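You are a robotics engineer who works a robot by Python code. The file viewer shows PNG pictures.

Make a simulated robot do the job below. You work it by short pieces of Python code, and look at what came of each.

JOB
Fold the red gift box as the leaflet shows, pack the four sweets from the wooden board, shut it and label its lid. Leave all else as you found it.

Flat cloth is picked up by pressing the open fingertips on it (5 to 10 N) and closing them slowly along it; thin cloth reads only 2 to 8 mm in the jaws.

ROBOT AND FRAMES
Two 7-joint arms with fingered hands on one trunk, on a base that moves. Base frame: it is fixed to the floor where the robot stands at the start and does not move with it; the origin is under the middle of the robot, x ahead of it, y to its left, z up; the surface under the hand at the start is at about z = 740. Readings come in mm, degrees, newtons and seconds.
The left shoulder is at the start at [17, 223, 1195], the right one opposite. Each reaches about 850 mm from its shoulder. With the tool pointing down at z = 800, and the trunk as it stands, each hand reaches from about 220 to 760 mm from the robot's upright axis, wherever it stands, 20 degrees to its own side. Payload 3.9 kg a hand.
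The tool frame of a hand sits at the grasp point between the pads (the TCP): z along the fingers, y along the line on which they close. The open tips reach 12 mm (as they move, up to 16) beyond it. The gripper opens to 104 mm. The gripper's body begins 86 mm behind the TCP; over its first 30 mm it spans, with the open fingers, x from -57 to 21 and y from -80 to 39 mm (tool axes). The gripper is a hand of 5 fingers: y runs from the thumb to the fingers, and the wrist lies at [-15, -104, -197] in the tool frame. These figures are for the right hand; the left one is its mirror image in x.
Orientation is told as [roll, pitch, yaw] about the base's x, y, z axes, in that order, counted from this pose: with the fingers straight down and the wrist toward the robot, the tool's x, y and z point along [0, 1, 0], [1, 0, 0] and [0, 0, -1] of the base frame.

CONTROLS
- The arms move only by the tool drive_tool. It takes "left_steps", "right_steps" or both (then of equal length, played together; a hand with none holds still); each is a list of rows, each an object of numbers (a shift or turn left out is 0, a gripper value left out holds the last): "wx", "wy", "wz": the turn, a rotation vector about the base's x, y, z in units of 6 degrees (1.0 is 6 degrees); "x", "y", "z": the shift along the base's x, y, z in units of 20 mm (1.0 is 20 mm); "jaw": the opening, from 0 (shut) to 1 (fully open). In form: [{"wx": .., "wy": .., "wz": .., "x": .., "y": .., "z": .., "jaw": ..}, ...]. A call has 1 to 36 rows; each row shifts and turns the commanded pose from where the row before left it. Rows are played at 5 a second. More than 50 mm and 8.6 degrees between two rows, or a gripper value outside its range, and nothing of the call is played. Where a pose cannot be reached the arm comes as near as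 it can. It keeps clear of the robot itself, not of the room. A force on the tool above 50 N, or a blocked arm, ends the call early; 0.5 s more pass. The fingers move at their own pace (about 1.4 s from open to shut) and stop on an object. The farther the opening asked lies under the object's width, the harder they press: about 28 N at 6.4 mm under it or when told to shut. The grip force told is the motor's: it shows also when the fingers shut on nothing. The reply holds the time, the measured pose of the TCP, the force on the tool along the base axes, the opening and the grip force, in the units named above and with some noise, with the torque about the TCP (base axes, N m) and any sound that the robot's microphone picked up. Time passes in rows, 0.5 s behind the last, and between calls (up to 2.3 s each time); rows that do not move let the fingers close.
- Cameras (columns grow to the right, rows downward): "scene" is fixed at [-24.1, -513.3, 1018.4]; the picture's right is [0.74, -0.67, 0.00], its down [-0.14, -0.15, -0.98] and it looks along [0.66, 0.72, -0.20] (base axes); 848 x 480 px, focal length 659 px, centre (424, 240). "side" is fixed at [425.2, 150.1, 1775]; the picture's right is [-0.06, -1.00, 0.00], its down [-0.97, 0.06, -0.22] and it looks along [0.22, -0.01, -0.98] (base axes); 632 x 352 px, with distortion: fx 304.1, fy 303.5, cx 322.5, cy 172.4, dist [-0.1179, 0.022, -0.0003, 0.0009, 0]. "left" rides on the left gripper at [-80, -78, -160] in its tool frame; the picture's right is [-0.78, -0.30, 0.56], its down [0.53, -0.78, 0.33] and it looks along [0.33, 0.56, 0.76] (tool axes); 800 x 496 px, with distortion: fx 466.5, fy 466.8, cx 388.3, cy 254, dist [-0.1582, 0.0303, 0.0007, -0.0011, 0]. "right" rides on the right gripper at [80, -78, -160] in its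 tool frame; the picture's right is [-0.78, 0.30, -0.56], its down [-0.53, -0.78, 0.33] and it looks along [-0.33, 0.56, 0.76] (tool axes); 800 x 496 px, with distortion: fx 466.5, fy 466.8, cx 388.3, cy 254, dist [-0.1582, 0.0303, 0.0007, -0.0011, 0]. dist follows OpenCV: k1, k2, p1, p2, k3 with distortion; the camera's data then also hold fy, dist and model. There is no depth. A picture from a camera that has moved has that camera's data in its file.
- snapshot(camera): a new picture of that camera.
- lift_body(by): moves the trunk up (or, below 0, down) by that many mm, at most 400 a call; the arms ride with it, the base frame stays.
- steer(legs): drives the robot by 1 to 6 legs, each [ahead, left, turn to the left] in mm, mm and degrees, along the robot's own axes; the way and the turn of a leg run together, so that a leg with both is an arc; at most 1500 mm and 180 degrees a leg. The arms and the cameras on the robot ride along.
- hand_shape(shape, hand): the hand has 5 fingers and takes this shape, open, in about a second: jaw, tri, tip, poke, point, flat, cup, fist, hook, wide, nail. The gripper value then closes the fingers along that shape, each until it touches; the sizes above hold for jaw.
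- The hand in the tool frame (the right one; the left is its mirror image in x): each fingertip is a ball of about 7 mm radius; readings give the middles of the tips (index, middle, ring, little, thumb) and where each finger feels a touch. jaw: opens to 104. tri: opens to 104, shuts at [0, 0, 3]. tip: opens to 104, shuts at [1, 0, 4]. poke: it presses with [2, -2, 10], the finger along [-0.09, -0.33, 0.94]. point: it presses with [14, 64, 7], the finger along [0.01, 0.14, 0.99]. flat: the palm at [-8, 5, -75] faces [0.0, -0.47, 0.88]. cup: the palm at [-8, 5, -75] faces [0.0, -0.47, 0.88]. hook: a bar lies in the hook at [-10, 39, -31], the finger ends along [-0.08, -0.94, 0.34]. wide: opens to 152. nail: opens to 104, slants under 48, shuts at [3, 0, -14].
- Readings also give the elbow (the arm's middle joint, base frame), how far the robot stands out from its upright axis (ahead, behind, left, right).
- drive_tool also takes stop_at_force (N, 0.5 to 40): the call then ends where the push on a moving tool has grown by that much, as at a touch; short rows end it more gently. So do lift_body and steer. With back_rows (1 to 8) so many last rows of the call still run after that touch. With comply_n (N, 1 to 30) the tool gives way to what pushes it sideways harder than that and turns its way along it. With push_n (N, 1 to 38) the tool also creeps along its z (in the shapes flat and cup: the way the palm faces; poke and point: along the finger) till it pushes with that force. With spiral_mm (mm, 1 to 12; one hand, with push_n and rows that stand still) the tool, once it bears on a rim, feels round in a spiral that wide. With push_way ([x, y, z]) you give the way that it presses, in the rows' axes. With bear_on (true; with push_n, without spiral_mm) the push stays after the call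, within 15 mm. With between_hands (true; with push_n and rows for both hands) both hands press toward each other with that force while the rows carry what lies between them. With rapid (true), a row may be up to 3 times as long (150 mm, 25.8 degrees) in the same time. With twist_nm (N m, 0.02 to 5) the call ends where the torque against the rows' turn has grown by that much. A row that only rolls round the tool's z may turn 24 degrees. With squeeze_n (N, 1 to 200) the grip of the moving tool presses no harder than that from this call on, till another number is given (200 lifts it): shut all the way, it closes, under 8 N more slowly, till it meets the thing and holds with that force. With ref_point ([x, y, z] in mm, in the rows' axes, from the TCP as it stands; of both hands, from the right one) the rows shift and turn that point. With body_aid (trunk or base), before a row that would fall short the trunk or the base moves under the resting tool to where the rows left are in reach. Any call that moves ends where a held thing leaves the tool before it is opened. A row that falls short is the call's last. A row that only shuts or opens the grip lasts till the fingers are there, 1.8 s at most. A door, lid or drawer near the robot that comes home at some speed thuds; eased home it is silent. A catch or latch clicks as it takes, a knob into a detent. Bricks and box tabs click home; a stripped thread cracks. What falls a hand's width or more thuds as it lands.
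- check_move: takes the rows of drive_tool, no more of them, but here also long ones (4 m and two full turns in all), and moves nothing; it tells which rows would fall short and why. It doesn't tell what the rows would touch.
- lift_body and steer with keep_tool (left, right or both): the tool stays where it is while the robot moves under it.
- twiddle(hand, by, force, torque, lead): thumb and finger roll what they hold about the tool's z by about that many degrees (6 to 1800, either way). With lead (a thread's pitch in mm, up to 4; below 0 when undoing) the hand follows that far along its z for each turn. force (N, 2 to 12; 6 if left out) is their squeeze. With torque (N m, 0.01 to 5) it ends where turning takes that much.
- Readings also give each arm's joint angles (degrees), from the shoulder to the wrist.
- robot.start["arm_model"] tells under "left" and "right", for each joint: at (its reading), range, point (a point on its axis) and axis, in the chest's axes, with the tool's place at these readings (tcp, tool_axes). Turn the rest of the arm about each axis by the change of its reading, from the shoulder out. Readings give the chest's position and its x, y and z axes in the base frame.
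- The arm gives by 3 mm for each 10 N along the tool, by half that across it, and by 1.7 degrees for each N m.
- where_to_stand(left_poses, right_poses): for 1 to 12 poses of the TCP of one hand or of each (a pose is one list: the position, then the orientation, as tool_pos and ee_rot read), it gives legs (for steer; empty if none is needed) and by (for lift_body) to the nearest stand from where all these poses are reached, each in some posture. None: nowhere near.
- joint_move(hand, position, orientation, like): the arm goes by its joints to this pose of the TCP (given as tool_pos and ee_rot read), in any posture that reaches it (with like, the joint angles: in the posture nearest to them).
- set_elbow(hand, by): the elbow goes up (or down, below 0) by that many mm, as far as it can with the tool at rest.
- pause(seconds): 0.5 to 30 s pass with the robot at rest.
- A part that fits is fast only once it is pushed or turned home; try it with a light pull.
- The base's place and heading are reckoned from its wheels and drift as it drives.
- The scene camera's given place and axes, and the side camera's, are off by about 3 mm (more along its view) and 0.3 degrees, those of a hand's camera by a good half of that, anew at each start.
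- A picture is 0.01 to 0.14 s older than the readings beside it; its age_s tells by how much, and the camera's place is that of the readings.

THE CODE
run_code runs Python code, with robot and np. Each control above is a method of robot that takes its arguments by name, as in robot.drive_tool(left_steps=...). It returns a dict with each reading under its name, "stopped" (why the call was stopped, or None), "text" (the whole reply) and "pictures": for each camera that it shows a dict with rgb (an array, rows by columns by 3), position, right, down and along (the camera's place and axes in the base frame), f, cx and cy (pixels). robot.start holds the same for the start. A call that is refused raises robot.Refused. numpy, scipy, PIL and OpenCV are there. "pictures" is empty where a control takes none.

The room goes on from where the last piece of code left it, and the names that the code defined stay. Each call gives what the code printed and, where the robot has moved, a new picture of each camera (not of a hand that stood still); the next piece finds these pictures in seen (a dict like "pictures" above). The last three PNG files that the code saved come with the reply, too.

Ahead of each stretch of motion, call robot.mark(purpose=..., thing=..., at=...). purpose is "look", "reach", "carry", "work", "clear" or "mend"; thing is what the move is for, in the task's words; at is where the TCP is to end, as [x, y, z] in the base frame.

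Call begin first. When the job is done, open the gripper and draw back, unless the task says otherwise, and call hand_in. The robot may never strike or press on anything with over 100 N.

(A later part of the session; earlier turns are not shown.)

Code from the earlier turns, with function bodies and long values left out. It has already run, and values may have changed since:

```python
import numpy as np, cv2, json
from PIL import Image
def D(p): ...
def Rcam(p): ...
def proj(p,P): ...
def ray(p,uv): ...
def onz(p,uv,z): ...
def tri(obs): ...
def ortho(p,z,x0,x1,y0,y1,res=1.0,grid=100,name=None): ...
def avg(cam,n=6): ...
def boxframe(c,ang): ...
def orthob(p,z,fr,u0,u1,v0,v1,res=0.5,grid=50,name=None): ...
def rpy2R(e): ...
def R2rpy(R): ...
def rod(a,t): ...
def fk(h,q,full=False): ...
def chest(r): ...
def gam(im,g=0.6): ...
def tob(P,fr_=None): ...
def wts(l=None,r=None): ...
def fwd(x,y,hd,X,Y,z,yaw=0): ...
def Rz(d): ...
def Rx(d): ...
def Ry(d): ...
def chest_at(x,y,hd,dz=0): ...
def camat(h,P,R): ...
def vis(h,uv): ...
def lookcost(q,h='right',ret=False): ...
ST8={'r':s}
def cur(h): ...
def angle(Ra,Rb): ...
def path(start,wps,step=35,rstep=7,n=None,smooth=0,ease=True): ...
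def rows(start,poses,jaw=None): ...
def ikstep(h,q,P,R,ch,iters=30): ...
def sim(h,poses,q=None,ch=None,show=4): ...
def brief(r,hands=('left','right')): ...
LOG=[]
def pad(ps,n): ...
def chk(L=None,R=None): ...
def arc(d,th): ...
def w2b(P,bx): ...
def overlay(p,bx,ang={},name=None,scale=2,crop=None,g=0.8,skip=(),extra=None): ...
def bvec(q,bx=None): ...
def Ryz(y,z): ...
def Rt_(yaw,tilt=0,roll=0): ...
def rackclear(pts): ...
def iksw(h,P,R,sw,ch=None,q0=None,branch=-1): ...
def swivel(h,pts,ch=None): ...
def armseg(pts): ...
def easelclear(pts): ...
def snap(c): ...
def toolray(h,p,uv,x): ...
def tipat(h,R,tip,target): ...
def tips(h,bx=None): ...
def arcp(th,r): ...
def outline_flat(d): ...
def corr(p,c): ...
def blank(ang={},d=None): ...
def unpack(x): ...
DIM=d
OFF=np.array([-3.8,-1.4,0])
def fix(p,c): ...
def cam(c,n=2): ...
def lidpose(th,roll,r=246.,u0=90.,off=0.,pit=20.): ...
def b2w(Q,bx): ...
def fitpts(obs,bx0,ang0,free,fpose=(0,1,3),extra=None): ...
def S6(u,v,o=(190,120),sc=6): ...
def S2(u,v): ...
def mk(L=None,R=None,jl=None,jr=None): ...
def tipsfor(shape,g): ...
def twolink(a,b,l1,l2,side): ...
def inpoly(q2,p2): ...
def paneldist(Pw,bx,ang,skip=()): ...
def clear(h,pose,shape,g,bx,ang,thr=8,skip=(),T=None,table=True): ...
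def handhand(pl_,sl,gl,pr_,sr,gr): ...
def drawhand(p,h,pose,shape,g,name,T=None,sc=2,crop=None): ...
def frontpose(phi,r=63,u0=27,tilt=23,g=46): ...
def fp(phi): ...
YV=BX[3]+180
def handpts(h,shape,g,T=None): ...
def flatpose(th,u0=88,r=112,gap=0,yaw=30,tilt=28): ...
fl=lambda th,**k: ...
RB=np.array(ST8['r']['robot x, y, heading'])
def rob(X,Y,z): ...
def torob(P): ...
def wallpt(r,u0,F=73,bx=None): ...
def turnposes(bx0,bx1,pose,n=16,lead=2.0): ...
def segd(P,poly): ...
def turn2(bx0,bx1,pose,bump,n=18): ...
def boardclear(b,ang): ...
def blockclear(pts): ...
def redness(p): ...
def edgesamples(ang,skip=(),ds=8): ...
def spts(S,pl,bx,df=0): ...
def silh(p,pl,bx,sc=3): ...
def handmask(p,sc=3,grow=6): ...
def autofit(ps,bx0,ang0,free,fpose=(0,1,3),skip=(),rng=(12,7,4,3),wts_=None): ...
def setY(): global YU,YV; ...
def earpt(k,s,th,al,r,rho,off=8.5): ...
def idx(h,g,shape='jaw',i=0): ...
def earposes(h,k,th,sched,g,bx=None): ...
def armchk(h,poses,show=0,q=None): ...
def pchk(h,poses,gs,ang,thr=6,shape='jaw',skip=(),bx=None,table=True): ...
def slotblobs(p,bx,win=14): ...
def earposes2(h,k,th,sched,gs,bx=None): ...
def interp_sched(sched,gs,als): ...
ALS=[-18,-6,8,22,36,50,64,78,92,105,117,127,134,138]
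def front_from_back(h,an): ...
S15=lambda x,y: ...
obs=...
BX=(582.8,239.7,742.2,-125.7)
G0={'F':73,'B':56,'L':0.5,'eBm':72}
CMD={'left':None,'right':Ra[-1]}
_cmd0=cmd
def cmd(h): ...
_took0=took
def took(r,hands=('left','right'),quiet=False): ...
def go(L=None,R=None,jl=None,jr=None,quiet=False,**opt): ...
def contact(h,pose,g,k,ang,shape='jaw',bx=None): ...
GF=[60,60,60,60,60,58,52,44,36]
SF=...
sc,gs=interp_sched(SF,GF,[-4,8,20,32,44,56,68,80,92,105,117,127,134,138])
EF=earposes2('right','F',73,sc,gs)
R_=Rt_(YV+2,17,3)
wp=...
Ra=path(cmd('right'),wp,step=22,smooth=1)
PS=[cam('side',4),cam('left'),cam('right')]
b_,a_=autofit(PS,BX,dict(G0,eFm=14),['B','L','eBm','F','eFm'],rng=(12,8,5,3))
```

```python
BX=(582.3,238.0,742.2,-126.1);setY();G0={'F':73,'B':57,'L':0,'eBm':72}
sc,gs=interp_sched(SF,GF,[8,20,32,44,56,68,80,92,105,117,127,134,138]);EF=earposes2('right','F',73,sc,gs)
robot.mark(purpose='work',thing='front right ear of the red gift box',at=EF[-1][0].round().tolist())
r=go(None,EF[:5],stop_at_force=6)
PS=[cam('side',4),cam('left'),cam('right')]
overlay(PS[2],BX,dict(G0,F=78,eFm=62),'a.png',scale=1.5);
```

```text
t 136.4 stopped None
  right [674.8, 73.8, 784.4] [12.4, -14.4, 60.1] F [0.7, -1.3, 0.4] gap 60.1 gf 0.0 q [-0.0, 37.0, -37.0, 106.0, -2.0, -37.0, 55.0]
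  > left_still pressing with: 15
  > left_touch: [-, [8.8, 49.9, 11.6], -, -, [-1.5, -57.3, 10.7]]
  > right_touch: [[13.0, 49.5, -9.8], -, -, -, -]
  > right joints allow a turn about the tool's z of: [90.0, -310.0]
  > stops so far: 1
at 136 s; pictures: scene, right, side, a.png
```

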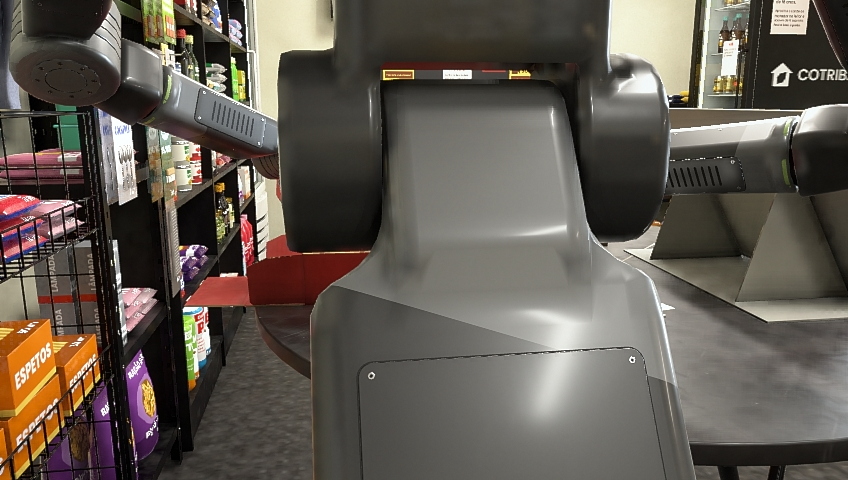

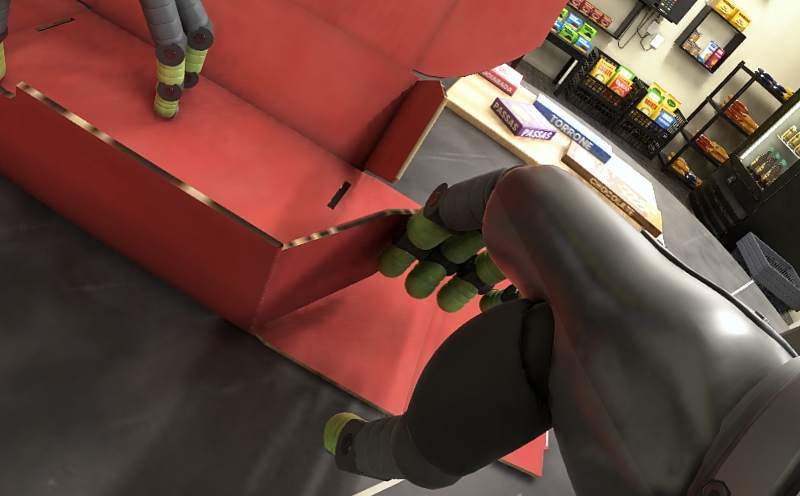

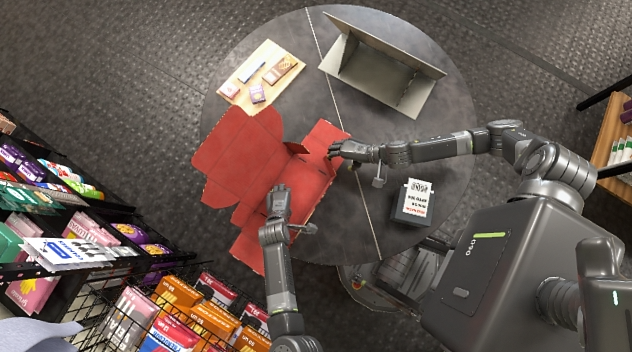

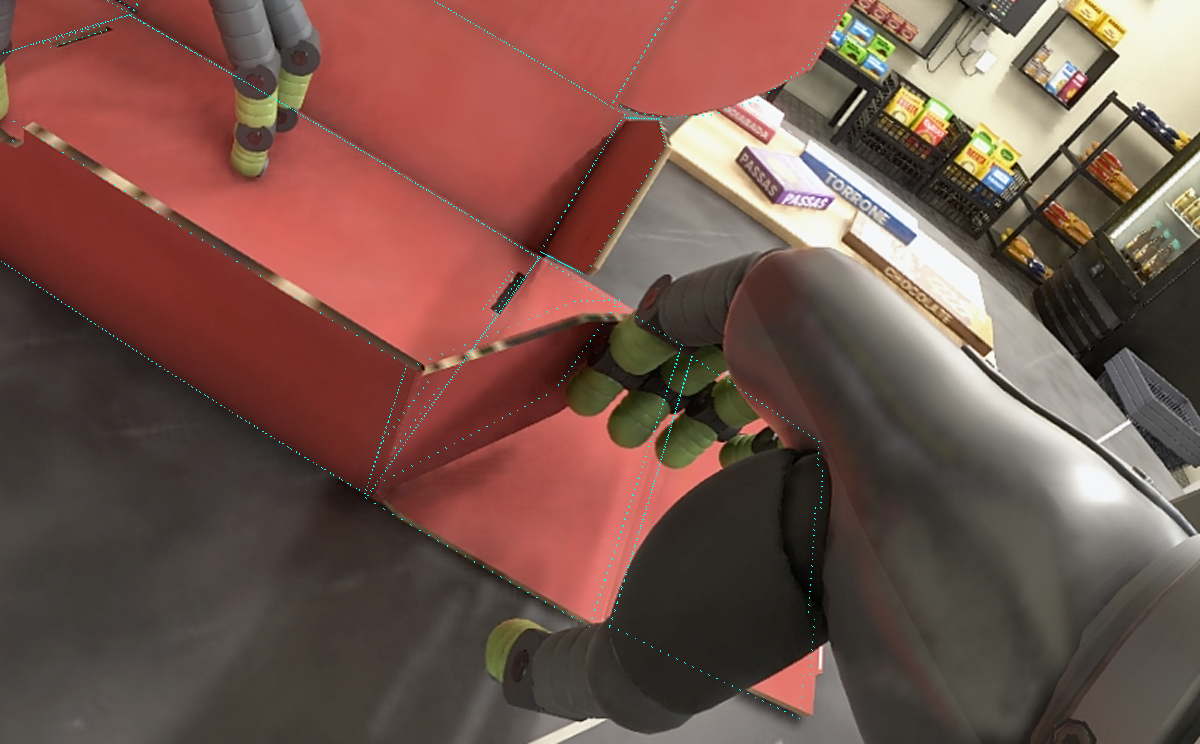

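```python
d_=bvec([-2,0,0]);BX=(BX[0]+d_[0],BX[1]+d_[1],742.2,BX[3])
EF=earposes2('right','F',73,sc,gs)
r=go(None,EF[5:],jr=[(g_+1)/104 for g_ in gs[5:]])
PS=[cam('side',4),cam('left'),cam('right')]
overlay(PS[2],BX,dict(G0,F=73,eFm=138),'a.png',scale=1.5);
```

```text
t 139.3 stopped None
  right [613.3, 117.7, 797.4] [-0.4, -16.8, 53.9] F [-0.5, -1.2, -1.4] gap 35.1 gf 0.1 q [0.0, 15.0, -40.0, 106.0, -30.0, -60.0, 55.0]
  > left_still pressing with: 15
  > left_touch: [-, [8.9, 49.6, 11.4], -, -, [-1.7, -56.7, 10.0]]
  > right_touch: [[8.8, 18.2, 2.0], -, -, -, [1.4, -7.0, -0.1]]
  > right joints allow a turn about the tool's z of: [30.0, -290.0]
  > stops so far: 1
at 139 s; pictures: scene, right, side, a.png
```

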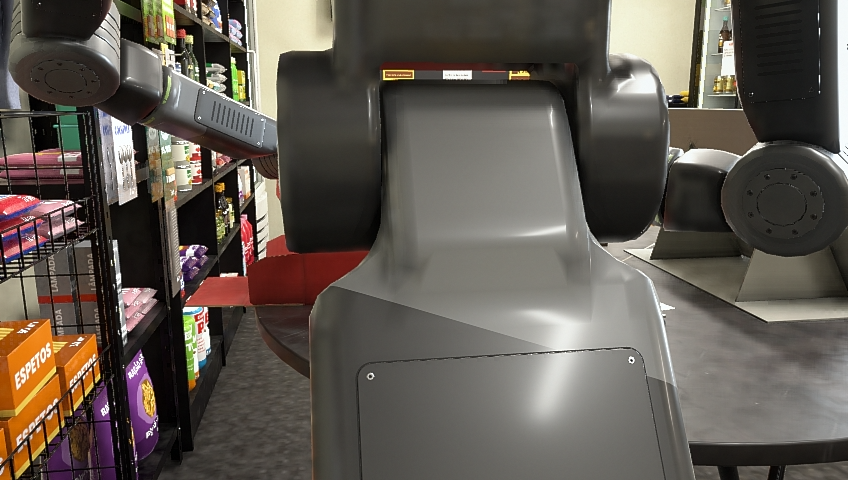

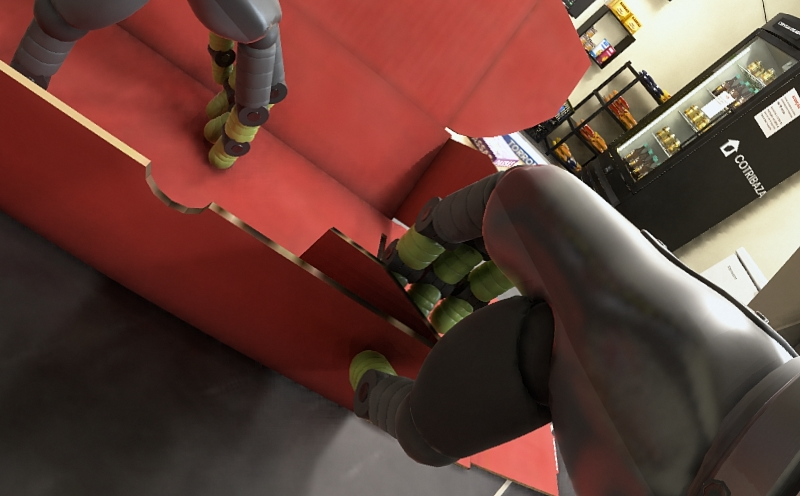

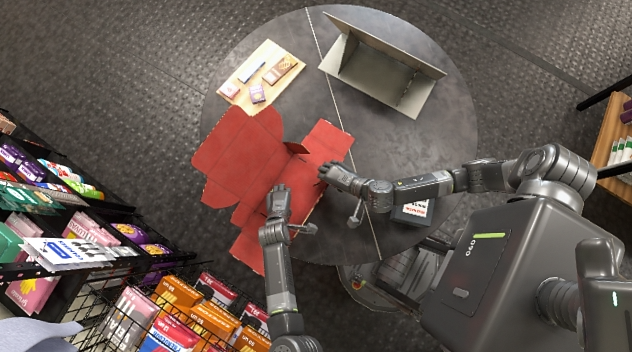

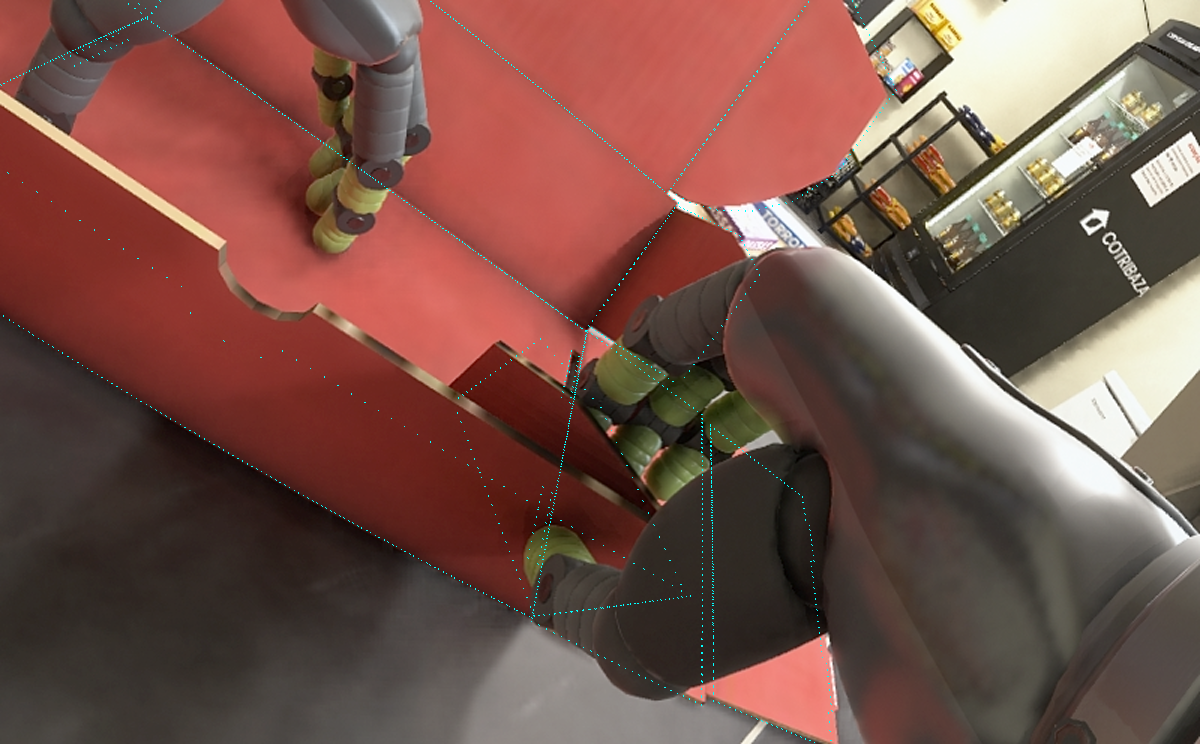

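```python
obs=[(PS[2],'F',3,S15(221,245)),(PS[2],'F',7,S15(318,305)),(PS[2],'eFm',3,S15(500,343)),(PS[2],'base',0,S15(588,328))]
b_,a_=fitpts(obs,BX,dict(G0,F=88,eFm=140),['F','eFm'],fpose=())
print(ST8['r']['right_fingertips'],tips('right'),tips('left'))
for p in PS:
    for k,c in slotblobs(p,BX).items(): print(k,c.round(1),(w2b(onz(p,c,742.2),BX)-blank({})[0][k].mean(0)).round(1))
print(torob(np.r_[BX[:2],0]),BX[3]+180-RB[2])
for u_ in (180,200,220,240,280):
    print(u_,[round(np.hypot(*(b2w([u_,v_,0],BX)[:2]-[851+OFF[0],62+OFF[1]]))-515) for v_ in (-76,0,76)])
```

```text
pose [ 583.9  236.8  742.2 -126.1    0.     0. ] {'F': 82.4, 'eFm': 148.9} res [2.5 3.  4.5 2.6]
[[5.9, 22.7, 1.8], [-11.6, 23.2, 3.1], [-26.5, 26.3, -0.5], [-43.7, 27.6, -12.0], [1.0, -12.9, -0.3]] [[ -88.    56.7   60. ]
 [-105.5   55.9   59. ]
 [-120.4   54.    63.5]
 [-137.5   56.1   75. ]
 [ -92.9   91.4   51.8]] [[  2.5 -20.6   8.6]
 [ 13.6 -36.1  10.1]
 [ 19.8 -50.4  13.1]
 [ 29.4 -60.4  28.5]
 [ 87.5  29.6   8.1]]
slotp1 [290.2 226.5] [-16.9  12.3   0. ]
slotp-1 [270.9 218.1] [-4.4 24.9  0. ]
slotm1 [322.5 171.5] [-2.7  1.   0. ]
slotm-1 [398.7  64.4] [ 0.4 -0.3  0. ]
slotm1 [368.2 304.8] [  0.4 -32.7   0. ]
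slotm-1 [394.3 275.8] [-14.7  14.2   0. ]
[490.44865977   2.61519611   0.        ] -2.5999999999999943
180 [-14, -18, -11]
200 [5, 2, 9]
220 [25, 22, 29]
240 [45, 42, 49]
280 [85, 82, 88]
at 139 s; pictures: none, as the robot has not moved
```

```python
P,R=cmd('right');tg=P+bvec([8,2,0])
r=go(None,[(P+(tg-P)*f,R) for f in (0.5,1,1,1,1)],jr=0.0,squeeze_n=8)
print(r['right_fingertips'],tips('right'))
PS=[cam('side',2),cam('left'),cam('right')]
overlay(PS[2],BX,dict(G0,F=80,eFm=170),'a.png',scale=1.5);
```

```text
t 141.0 stopped None
  right [604.6, 121.0, 797.3] [-0.5, -16.8, 53.9] F [-1.1, -0.7, 0.7] gap 20.7 gf 5.0 q [0.0, 14.0, -41.0, 105.0, -32.0, -60.0, 55.0]
  > left_mean force: [0.78, 2.83, 14.39]
  > left_still pressing with: 15
  > left_touch: [-, [9.2, 49.9, 11.4], -, -, [-2.3, -55.6, 9.6]]
  > right_mean force: [0.1, -0.47, 0.12]
  > right_touch: [-, [-8.3, 6.1, 3.6], -, -, [0.8, -13.1, 2.7]]
  > right joints allow a turn about the tool's z of: [30.0, -290.0]
  > stops so far: 1
[[6.3, 21.5, 3.5], [-10.1, 10.9, 4.2], [-27.5, 11.9, -0.1], [-42.1, 15.5, -12.3], [-0.1, -19.1, 2.5]] [[ -78.7   59.8   57.9]
 [ -95.1   69.8   54.3]
 [-112.5   70.1   58.9]
 [-126.9   70.2   71.7]
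 [ -85.1   99.    47.2]]
at 142 s; pictures: scene, right, side, a.png
```

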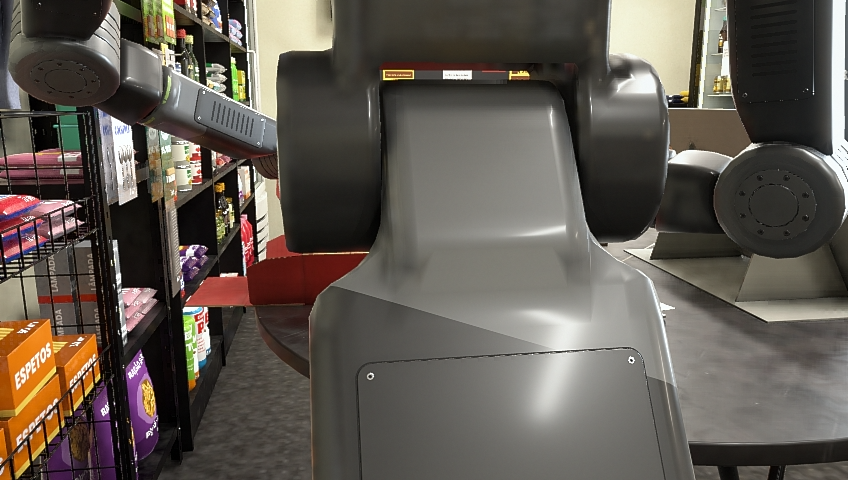

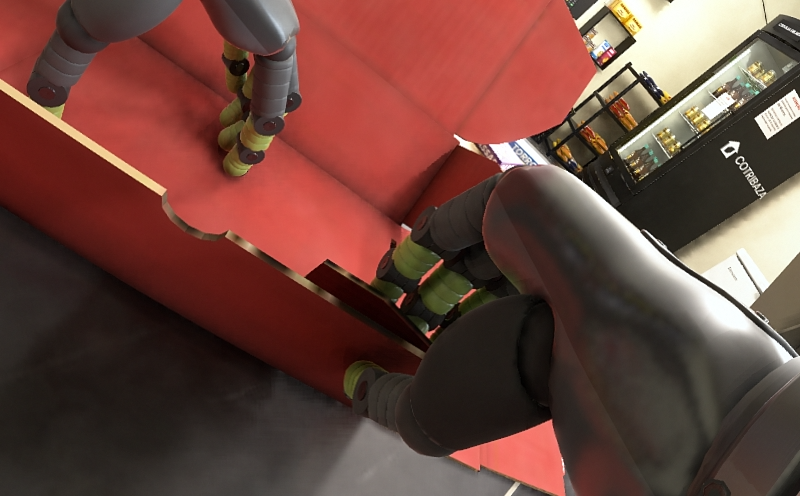

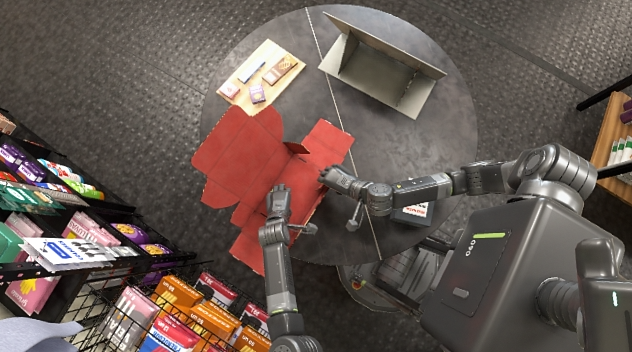

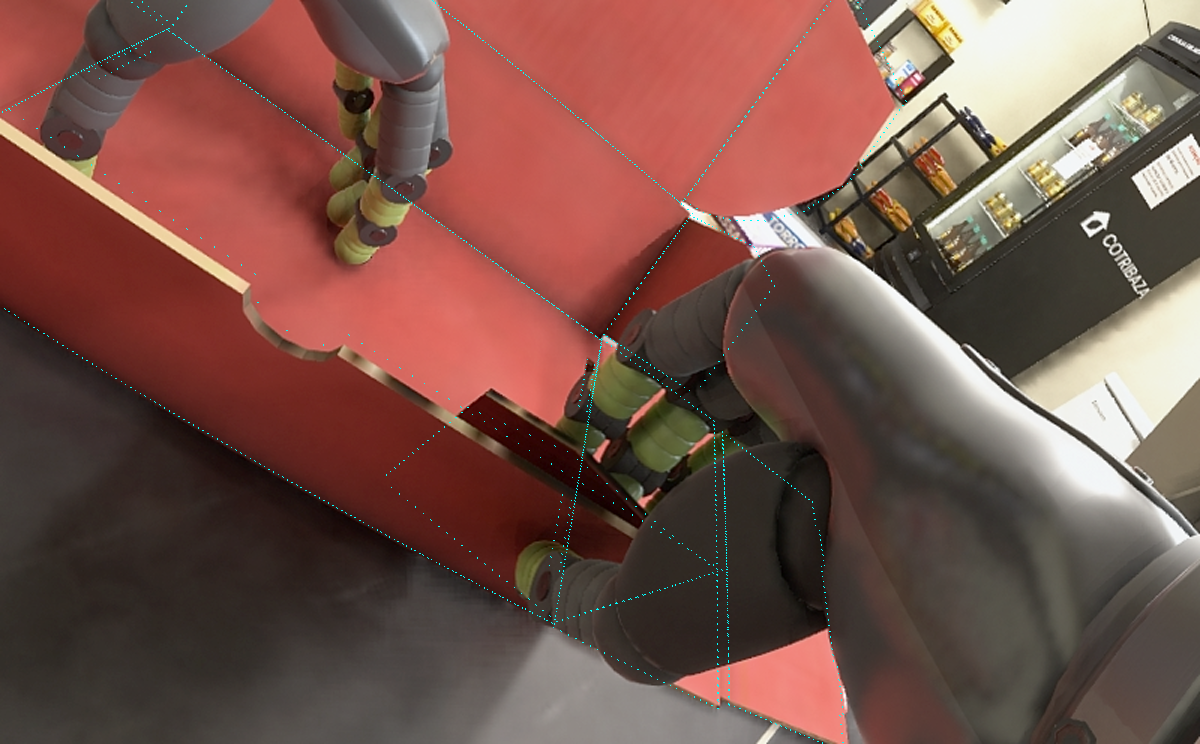

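```python
obs=[(PS[2],'F',3,S15(246,289)),(PS[2],'F',7,S15(342,349)),(PS[2],'eFm',3,S15(491,391)),(PS[2],'base',0,S15(603,337))]
b_,a_=fitpts(obs,BX,dict(G0,F=78,eFm=160),['F','eFm'],fpose=())
o=robot.snapshot(camera='right');print({k:v for k,v in o.items() if k!='pictures'})
Image.fromarray(gam(o['pictures']['right']['rgb'],0.7)[150:450,200:600]).resize((1200,900),Image.BICUBIC).save('a.png')
```

```text
pose [ 583.9  236.8  742.2 -126.1    0.     0. ] {'F': 77.0, 'eFm': 161.4} res [2.3 1.9 2.6 2.2]
{'stopped': None, 'text': 'taken', 'taken': ''}
at 142 s; pictures: a.png
```

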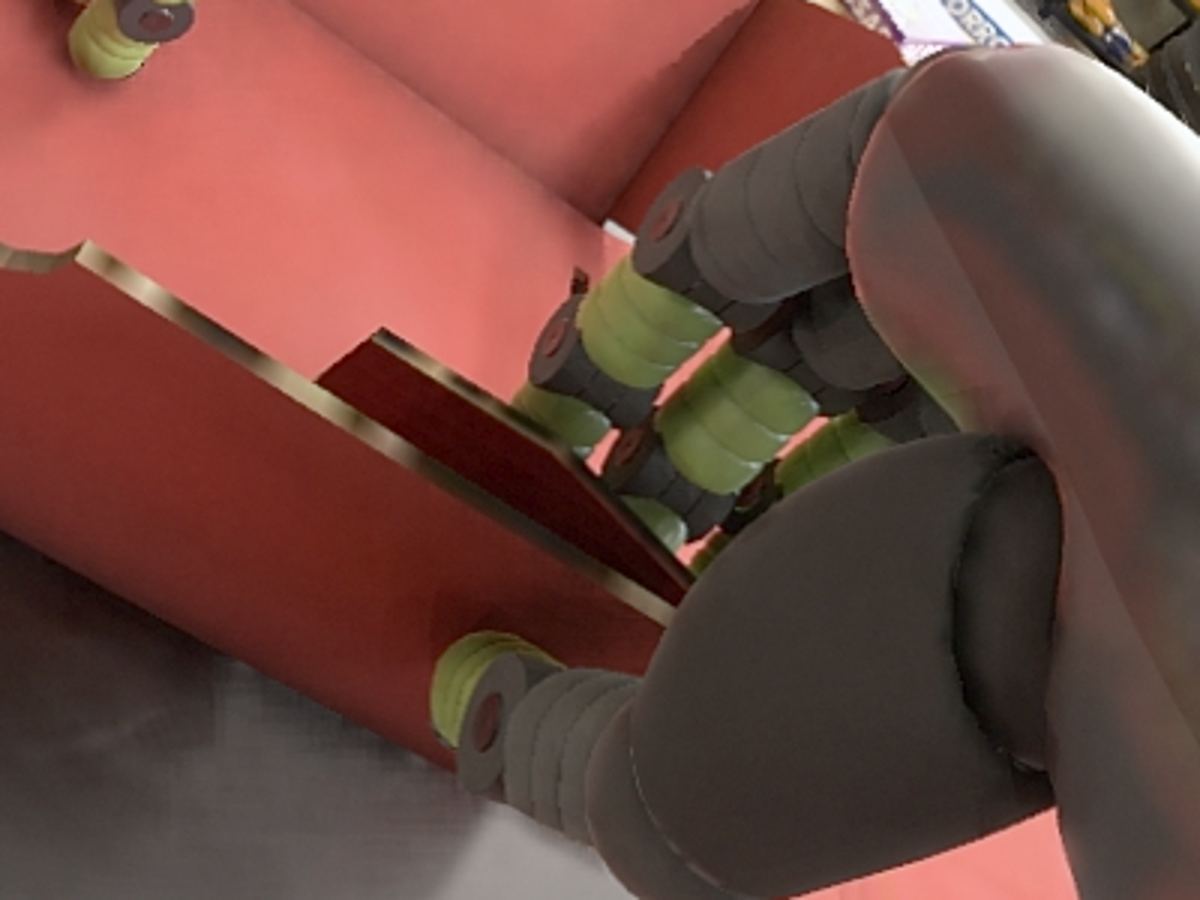

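```python
r=go(None,[cmd('right')]*3,jr=0.0,squeeze_n=15)
print(r['right_fingertips'],tips('right'))
PS=[cam('side',2),cam('left'),cam('right')]
overlay(PS[2],BX,dict(G0,F=77,eFm=170),'a.png',scale=1.5);
```

```text
t 143.0 stopped None
  right [604.7, 121.3, 797.3] [-0.5, -16.8, 53.9] F [-0.8, -1.4, -1.0] gap 10.7 gf 6.8 q [0.0, 14.0, -41.0, 105.0, -32.0, -60.0, 55.0]
  > left_mean force: [0.54, 2.84, 14.45]
  > left_still pressing with: 15
  > left_touch: [-, [9.4, 50.3, 11.7], -, -, [-1.4, -56.0, 10.2]]
  > right_mean force: [-0.36, -0.71, -0.12]
  > right_touch: [-, [-10.7, -0.4, 3.0], -, -, [0.2, -7.7, 3.4]]
  > right joints allow a turn about the tool's z of: [30.0, -290.0]
  > stops so far: 1
[[6.2, 14.3, 3.1], [-12.2, 4.9, 3.2], [-27.1, 7.0, -0.3], [-43.2, 9.1, -12.0], [0.0, -13.6, 1.8]] [[ -78.7   66.5   56.2]
 [ -97.1   75.5   53.6]
 [-112.    74.5   57.6]
 [-128.    76.    69.6]
 [ -84.9   93.6   49.4]]
at 143 s; pictures: scene, right, side, a.png
```

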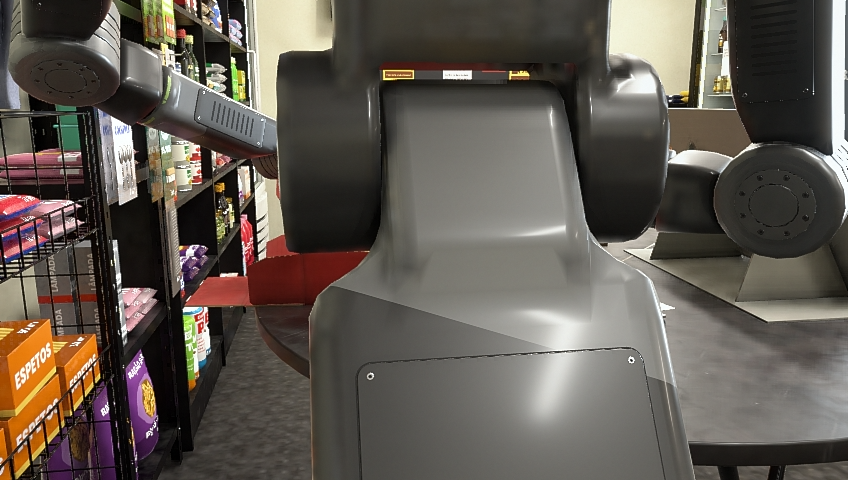

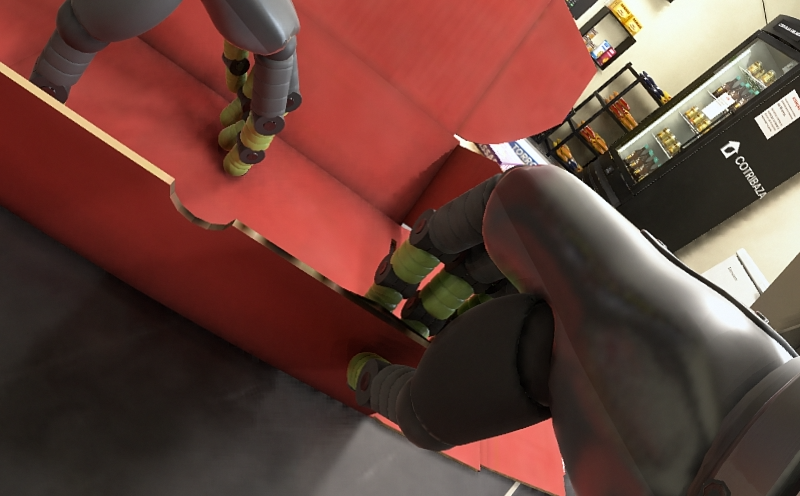

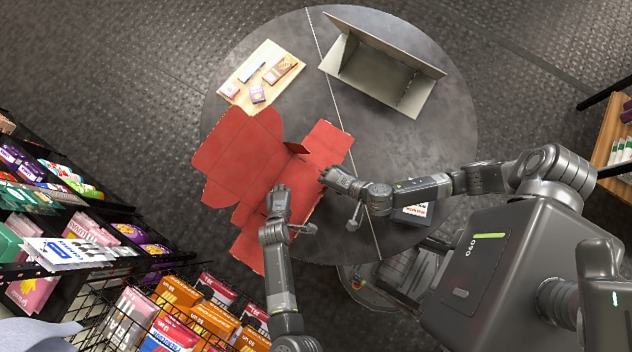

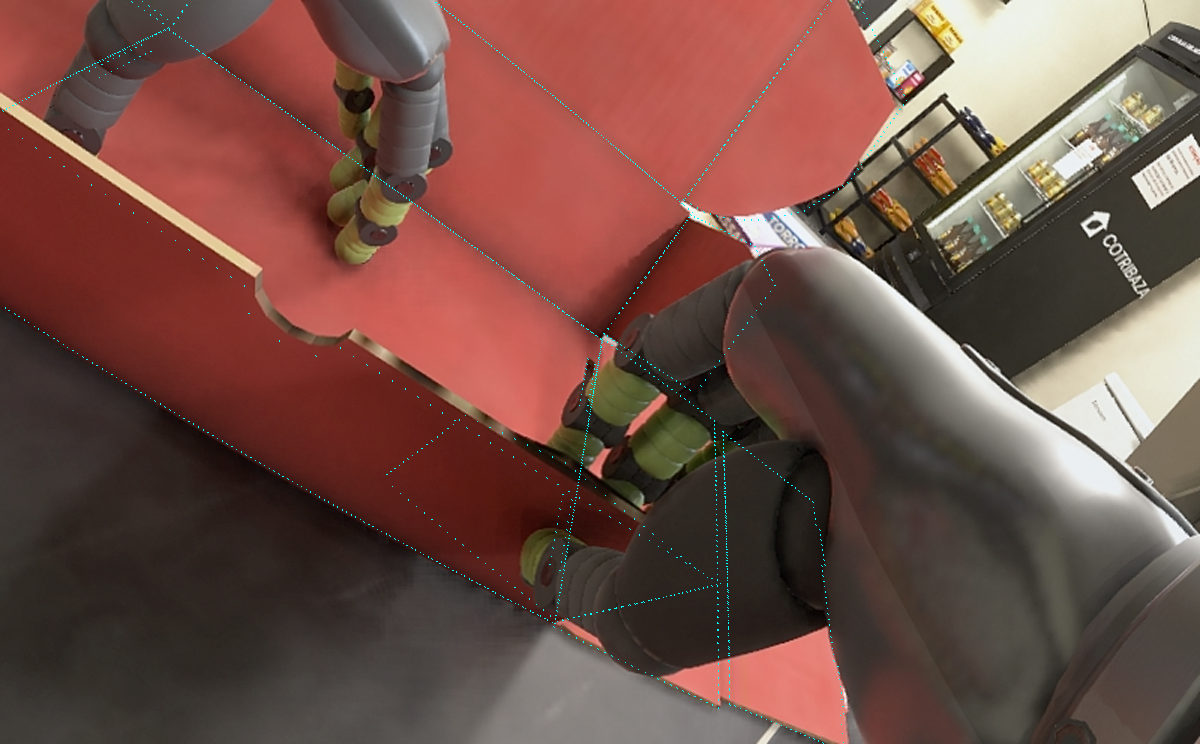

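```python
for l in LOG:
    if 62<l.get('time',0)<90:
        print(l['time'],l['stopped'])
        for h in('left','right'): print('   ',h,l[h+'_shape'],l[h+'_tool_pos'],l[h+'_ee_rot'],'F',l[h+'_wrist_force'],'M',l[h+'_moment'],'gap',l[h+'_finger_gap'],l.get(h+'_touch'))
import os;print(os.getcwd(),sorted(os.listdir('.'))[:80])
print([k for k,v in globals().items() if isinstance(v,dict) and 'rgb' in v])
```

```text
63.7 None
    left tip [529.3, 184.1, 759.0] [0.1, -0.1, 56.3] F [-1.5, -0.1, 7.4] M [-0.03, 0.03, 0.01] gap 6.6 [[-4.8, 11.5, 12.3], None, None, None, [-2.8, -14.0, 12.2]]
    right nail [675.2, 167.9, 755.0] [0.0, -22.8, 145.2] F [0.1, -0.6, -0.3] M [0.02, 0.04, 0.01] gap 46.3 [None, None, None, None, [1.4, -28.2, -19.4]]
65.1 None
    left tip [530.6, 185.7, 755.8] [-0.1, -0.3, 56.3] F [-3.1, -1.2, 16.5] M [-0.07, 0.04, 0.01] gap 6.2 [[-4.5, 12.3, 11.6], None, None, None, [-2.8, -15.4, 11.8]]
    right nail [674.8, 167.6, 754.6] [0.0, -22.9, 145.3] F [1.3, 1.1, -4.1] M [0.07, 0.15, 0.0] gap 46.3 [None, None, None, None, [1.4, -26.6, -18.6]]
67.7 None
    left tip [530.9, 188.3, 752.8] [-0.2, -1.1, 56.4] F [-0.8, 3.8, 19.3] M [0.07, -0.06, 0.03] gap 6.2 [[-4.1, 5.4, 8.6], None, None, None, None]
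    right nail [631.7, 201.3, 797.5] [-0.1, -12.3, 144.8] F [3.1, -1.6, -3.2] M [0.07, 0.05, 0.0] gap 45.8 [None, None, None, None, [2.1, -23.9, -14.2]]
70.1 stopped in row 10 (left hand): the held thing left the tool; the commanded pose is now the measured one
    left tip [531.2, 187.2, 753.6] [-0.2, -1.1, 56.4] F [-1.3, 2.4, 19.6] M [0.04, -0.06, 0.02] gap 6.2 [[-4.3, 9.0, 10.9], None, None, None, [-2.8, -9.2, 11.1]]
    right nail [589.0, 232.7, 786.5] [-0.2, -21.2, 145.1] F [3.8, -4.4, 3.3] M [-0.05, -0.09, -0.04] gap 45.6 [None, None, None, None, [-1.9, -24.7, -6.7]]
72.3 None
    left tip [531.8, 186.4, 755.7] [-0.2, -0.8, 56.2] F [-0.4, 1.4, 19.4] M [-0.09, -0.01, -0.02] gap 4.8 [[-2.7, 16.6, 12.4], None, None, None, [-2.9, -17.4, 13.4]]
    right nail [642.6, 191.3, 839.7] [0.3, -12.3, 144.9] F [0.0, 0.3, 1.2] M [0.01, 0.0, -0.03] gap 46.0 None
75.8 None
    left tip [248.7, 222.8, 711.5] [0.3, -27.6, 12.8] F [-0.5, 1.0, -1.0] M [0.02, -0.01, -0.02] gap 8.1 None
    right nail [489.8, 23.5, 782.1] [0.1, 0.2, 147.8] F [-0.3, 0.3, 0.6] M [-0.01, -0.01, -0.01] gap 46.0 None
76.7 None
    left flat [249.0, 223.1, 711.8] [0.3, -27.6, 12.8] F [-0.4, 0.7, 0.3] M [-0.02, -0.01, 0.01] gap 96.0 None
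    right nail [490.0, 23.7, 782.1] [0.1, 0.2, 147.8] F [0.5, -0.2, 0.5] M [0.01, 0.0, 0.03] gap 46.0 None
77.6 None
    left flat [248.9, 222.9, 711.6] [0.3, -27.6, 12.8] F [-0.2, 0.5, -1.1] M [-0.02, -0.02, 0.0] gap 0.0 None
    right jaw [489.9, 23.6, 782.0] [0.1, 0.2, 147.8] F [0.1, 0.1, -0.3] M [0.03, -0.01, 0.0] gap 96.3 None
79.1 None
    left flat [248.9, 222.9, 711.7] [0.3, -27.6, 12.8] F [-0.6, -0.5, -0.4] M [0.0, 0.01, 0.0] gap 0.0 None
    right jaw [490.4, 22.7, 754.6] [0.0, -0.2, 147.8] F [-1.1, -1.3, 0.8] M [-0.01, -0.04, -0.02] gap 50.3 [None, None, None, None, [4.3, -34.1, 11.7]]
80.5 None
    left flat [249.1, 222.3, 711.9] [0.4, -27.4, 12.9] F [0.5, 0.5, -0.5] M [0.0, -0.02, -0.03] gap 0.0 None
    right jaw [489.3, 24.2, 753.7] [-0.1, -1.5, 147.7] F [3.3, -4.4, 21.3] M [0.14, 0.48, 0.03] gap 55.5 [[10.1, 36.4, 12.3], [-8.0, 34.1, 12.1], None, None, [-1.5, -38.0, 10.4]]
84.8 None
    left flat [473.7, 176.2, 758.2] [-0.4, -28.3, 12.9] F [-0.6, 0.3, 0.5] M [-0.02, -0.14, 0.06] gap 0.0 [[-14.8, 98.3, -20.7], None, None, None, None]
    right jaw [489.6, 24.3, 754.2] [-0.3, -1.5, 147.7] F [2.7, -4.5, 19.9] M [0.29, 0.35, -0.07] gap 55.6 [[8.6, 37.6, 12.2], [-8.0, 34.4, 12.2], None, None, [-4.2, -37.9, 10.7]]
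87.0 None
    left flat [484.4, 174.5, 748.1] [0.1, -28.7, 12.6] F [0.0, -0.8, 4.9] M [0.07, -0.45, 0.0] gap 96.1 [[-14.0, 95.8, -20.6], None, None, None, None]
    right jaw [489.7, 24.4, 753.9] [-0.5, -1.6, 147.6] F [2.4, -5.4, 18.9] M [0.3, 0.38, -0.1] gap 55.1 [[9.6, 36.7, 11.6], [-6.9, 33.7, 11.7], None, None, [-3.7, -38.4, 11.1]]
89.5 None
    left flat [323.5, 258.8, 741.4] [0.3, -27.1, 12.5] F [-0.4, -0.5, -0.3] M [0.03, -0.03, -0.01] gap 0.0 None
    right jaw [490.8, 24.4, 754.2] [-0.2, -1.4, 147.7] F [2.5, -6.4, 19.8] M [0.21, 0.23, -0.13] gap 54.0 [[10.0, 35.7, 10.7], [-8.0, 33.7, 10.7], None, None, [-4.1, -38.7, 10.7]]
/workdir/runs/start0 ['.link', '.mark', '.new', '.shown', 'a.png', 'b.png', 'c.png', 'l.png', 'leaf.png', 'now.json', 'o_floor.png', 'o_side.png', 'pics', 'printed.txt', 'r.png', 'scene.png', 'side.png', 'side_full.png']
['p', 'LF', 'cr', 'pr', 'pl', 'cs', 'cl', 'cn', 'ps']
at 143 s; pictures: none, as the robot has not moved
```

```python
G0={'F':73,'B':57,'L':0,'eBm':72,'eFm':88}
SB2=[(62,34,60,20,18,0,0),(75,33,60,20,18,0,0),(95,31,60,20,20,0,0),(115,29,61,18,22,0,-2),(135,27,62,12,24,0,-5),(155,26,63,6,26,0,-8),(172,26,64,2,27,0,-11)]
als=[62,78,94,109,124,139,153,165,172]
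sc,gs=interp_sched(SB2,[12]*7,als);EB=earposes2('right','B',57,sc,gs)
for s_,g_,p in zip(sc,gs,EB):
    an=dict(G0,eBm=s_[0],B=57+s_[6]);print(round(s_[0]),w2b(p[0],BX).round(),contact('right',p,g_,'eBm',an),clear('right',p,'jaw',g_,BX,an,thr=10,skip=('eBm',))[:3],handhand(cur('left'),'jaw',85,p,'jaw',g_))
armchk('right',EB,4);
```

```text
62 [-166.  -45.   54.] (-9.3, 'f0', 64, 68, 0) [] (139, 'f0', 'f0')
78 [-151.  -38.   58.] (-7.6, 'f0', 63, 70, -2) [] (124, 'f0', 'f0')
94 [-134.  -34.   58.] (-4.1, 'f0', 61, 73, -6) [] (107, 'f0', 'f0')
109 [-118.  -35.   57.] (-1.4, 'f0', 50, 69, -8) [(6, 'th', 'eFm')] (92, 'f0', 'f0')
124 [-102.  -39.   54.] (0.2, 'f0', 28, 61, -8) [(8, 'th', 'eFm')] (78, 'f0', 'f0')
139 [-87. -46.  48.] (0.2, 'f0', 27, 62, -9) [] (53, 'cam', 'cam')
153 [-75. -56.  41.] (0.2, 'f0', 26, 63, -8) [] (35, 'cam', 'cam')
165 [-67. -65.  33.] (0.2, 'f0', 26, 64, -8) [] (29, 'cam', 'cam')
172 [-64. -71.  28.] (0.2, 'f0', 26, 64, -8) [(8, 'f1', 'B'), (9, 'f0', 'B')] (30, 'cam', 'cam')
right 0 [ 23.  32. -46.  87.  10. -32.  35.] err 0 0 elbow [ 711. -280. 1008.]
right 4 [ 16.  19. -39.  87. -11. -35.  42.] err 0 0 elbow [ 642. -260.  968.]
right 8 [ 15.  -1. -28.  70. -44. -32.  58.] err 0 0 elbow [ 550. -199.  954.]
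right err 0.0 rack 582 easel 156 block 106 qend [ 15.  -1. -28.  70. -44. -32.  58.] elbow [ 108. -209.  954.]
at 143 s; pictures: none, as the robot has not moved
```

```python
SB2=[(58,34,60,18,18,4,0),(75,33,60,18,18,4,0),(95,31,60,18,20,4,0),(115,29,61,17,22,5,-2),(135,27,62,13,24,6,-5),(155,26,63,9,25,8,-8),(172,26,64,6,26,8,-11)]
als=[58,76,93,109,124,139,153,165,172]
sc,gs=interp_sched(SB2,[12]*7,als);EB=earposes2('right','B',57,sc,gs)
def ip(h,q,g,yaw,tilt,roll=0,i=0,shape='jaw'):
    s=-1 if h=='right' else 1;R=Rt_(YV-s*yaw,tilt,-s*roll);return (tipat(h,R,idx(h,g,shape,i),b2w(q,BX)),R)
W_=[([-81,62,57],22,0),([-90,52,59],38,1),([-110,42,62],50,4),([-135,37,62],50,8),([-155,20,62],40,12),([-163,-8,62],27,15),([-164,-36,61],14,17)]
A=[ip('right',q,g_,y_,17,y_/5) for q,g_,y_ in W_];Ra=A+EB;gs=[w[1] for w in W_]+gs
pchk('right',Ra[:8],gs,dict(G0,F=75));print([handhand(cur('left'),'jaw',85,p,'jaw',12)[0] for p in EB]);armchk('right',Ra);chk(None,Ra)
robot.mark(purpose='work',thing='back right ear of the red gift box',at=Ra[-1][0].round().tolist())
r=go(None,Ra,jr=[(g_+1)/104 for g_ in gs],squeeze_n=200)
PS=[cam('side',4),cam('left'),cam('right')]
b_,a_=autofit(PS,BX,dict(G0,eBm=170,B=47),['B','L','F'],fpose=())
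overlay(PS[2],BX,a_,'a.png',scale=1.5);
```

```text
right 0 [-87.  81.  55.] [(-3, 'f2', 'eFm'), (-3, 'th', 'F'), (0, 'f3', 'eFm')]
  right 1 [-96.  78.  55.] [(-7, 'f2', 'eFm'), (3, 'th', 'F'), (5, 'f1', 'eFm')]
  right 2 [-118.   73.   56.] [(-5, 'f1', 'eFm'), (3, 'f0', 'eFm'), (4, 'th', 'F'), (4, 'th', 'eFm')]
  right 3 [-145.   68.   56.] [(3, 'f0', 'eFm')]
[144, 127, 109, 92, 78, 68, 61, 53, 50]
right err 0.0 rack 595 easel 148 block 104 qend [ 16.   6. -31.  71. -24. -24.  49.] elbow [ 116. -247.  956.]
check: every row is in reach
right fingertips at the last pose, as now bent (base frame): [[680.0, 271.0, 774.0], [692.0, 256.0, 767.0], [706.0, 250.0, 770.0], [720.0, 239.0, 779.0], [673.0, 247.0, 762.0]]
t 146.9 stopped None
  right [679.4, 256.3, 770.9] [8.1, -26.0, 59.8] F [0.3, -0.6, 0.5] gap 13.1 gf 0.0 q [16.0, 6.0, -31.0, 71.0, -23.0, -24.0, 50.0]
  > left_still pressing with: 15
  > left_touch: [-, [8.6, 49.8, 10.5], -, -, [-2.3, -57.3, 9.7]]
  > right_touch: [[1.4, 15.2, 12.6], -, -, -, -]
  > right joints allow a turn about the tool's z of: [20.0, -140.0]
  > stops so far: 1
pose [ 583.9  236.8  742.2 -126.1    0.     0. ] {'B': 42.2, 'L': 7.5, 'F': 74.4} sd [1.3 1.9 0.2] n [173, 11, 18] med 0.51
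at 147 s; pictures: scene, right, side, a.png
```

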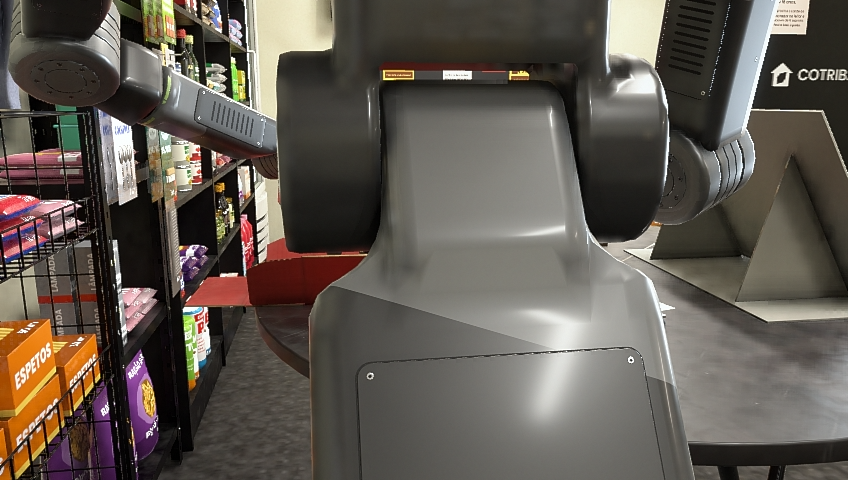

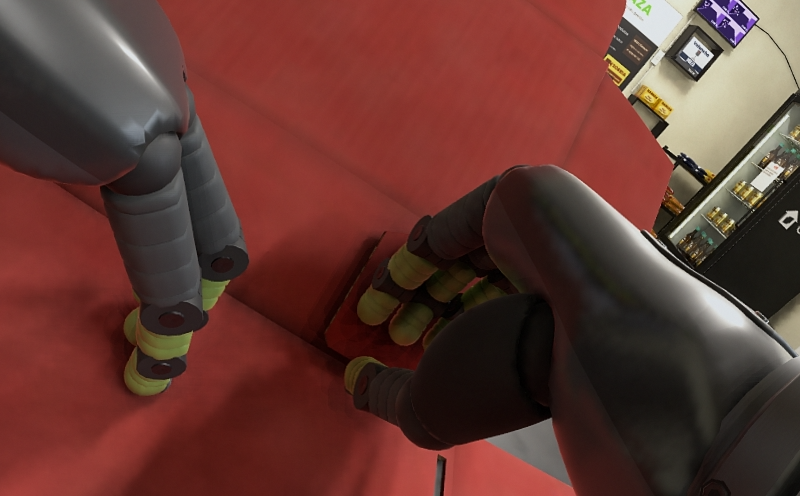

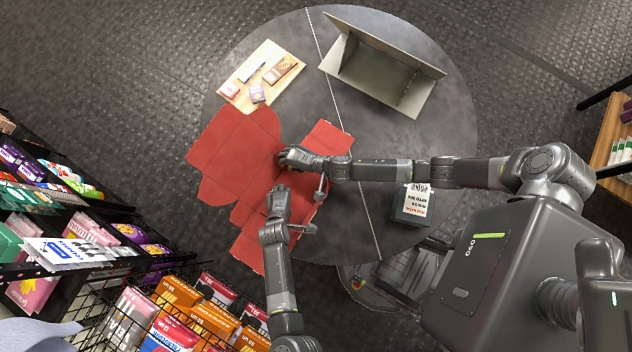

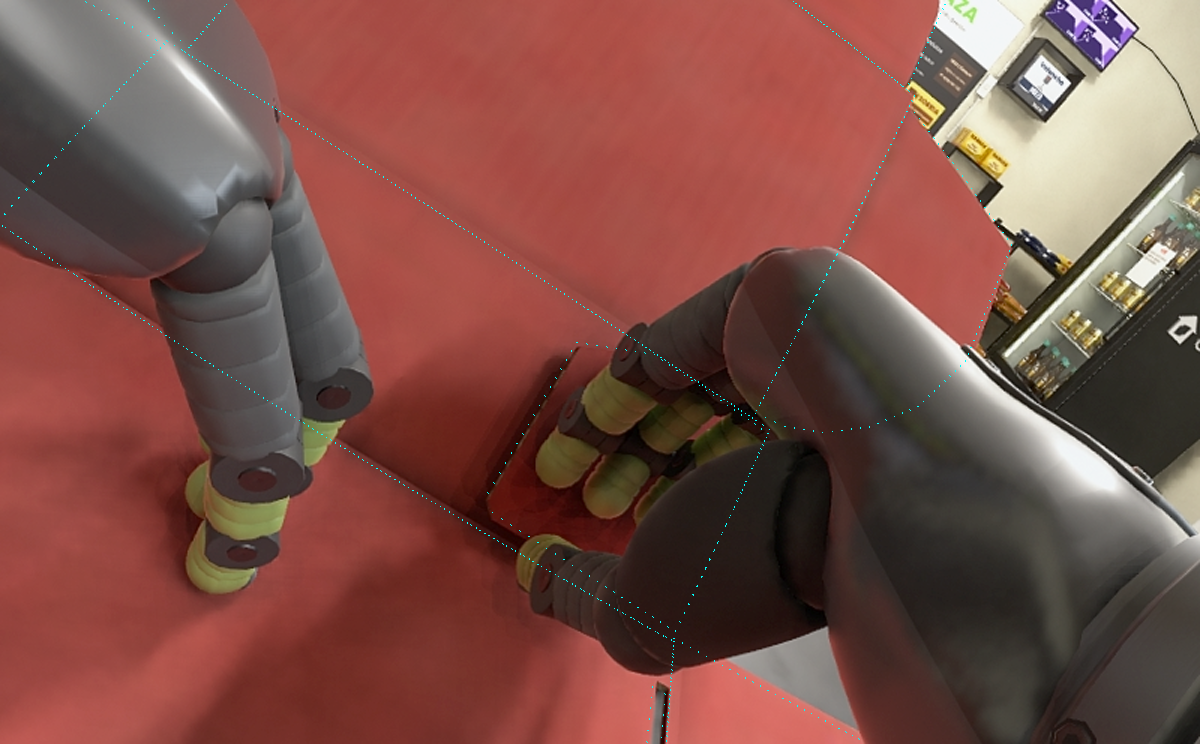

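```python
G0={'F':74,'B':57,'L':0,'eBm':85,'eFm':88}
def wallgrip(F,r_=52,u0=-45,roll=15): return (b2w([u0,DIM['b']+r_*np.cos(np.radians(F))+0.5,r_*np.sin(np.radians(F))],BX),Rt_(YV,90-F,roll))
GR=wallgrip(76)
rel=earposes('right','B',57,[(158,28,62,6,25,8,-8),(140,36,62,6,24,9,-4),(124,55,62,5,22,10,0)],14)
hov=(GR[0]+bvec([-8,8,62]),GR[1])
Ra=rel+path(rel[-1],[(b2w([-72,10,108],BX),Rt_(YV+3,18,13)),hov],step=30,smooth=1,ease=False)
SB=[(-10,50,64,10,0,0,0),(0,50,63,10,0,0,0),(20,47,61,10,0,0,0),(45,42,59,12,3,0,0),(70,37,59,15,8,2,0),(95,31,60,17,15,4,0),(115,29,61,17,20,5,-2),(135,27,62,13,24,6,-5),(155,26,63,9,25,8,-8),(172,26,64,6,26,8,-11)]
GB=[62,62,62,62,58,46,34,22,14,12]
st=earposes('left','B',57,SB[:1],62)[0];Pl,Rl=cur('left')
La=[cmd('left')]*2+path(cmd('left'),[(Pl+[0,0,45],Rl),(b2w([120,-10,95],BX),Rt_(YV-30,0)),(st[0]+bvec([10,4,40]),st[1])],n=8,smooth=1)
print(len(Ra),len(La));n=max(len(Ra),len(La))
pchk('right',Ra[3:],20,G0,thr=8);pchk('left',La[2:],[85,80,70]+[62]*9,G0,thr=8)
print([handhand(a,'jaw',85,b,'jaw',20)[0] for a,b in zip(pad(La,n),pad(Ra,n))])
o=armchk('right',Ra+[GR,wallgrip(90)]);armchk('left',La);chk(La,Ra)
print(clear('right',hov,'tri',104,BX,G0,thr=20),clear('right',GR,'tri',40,BX,G0,thr=12))
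```

```text
9 10
  right 0 [-89. -26.  87.] [(1, 'f3', 'eBm'), (2, 'f2', 'eBm')]
[54, 67, 84, 77, 74, 81, 104, 144, 168, 184]
right err 0.1 rack 603 easel 237 block 108 qend [  7.  12. -36. 102.  -1. -64.  48.] elbow [  62. -282.  947.]
left err 0.0 rack 143 easel 632 block 396 qend [ 52.  35. -72.  71.  43. -42.  33.] elbow [ 234.  391. 1099.]
check: every row is in reach
left fingertips at the last pose, as now bent (base frame): [[503.0, 449.0, 806.0], [491.0, 462.0, 807.0], [481.0, 475.0, 810.0], [471.0, 485.0, 825.0], [426.0, 385.0, 809.0]]
right fingertips at the last pose, as now bent (base frame): [[570.0, 140.0, 855.0], [583.0, 131.0, 850.0], [597.0, 122.0, 850.0], [613.0, 111.0, 858.0], [559.0, 114.0, 847.0]]
[] [(0, 'f2', 'F'), (0, 'f3', 'F'), (10, 'f3', 'eFm')]
at 147 s; pictures: scene, side
```

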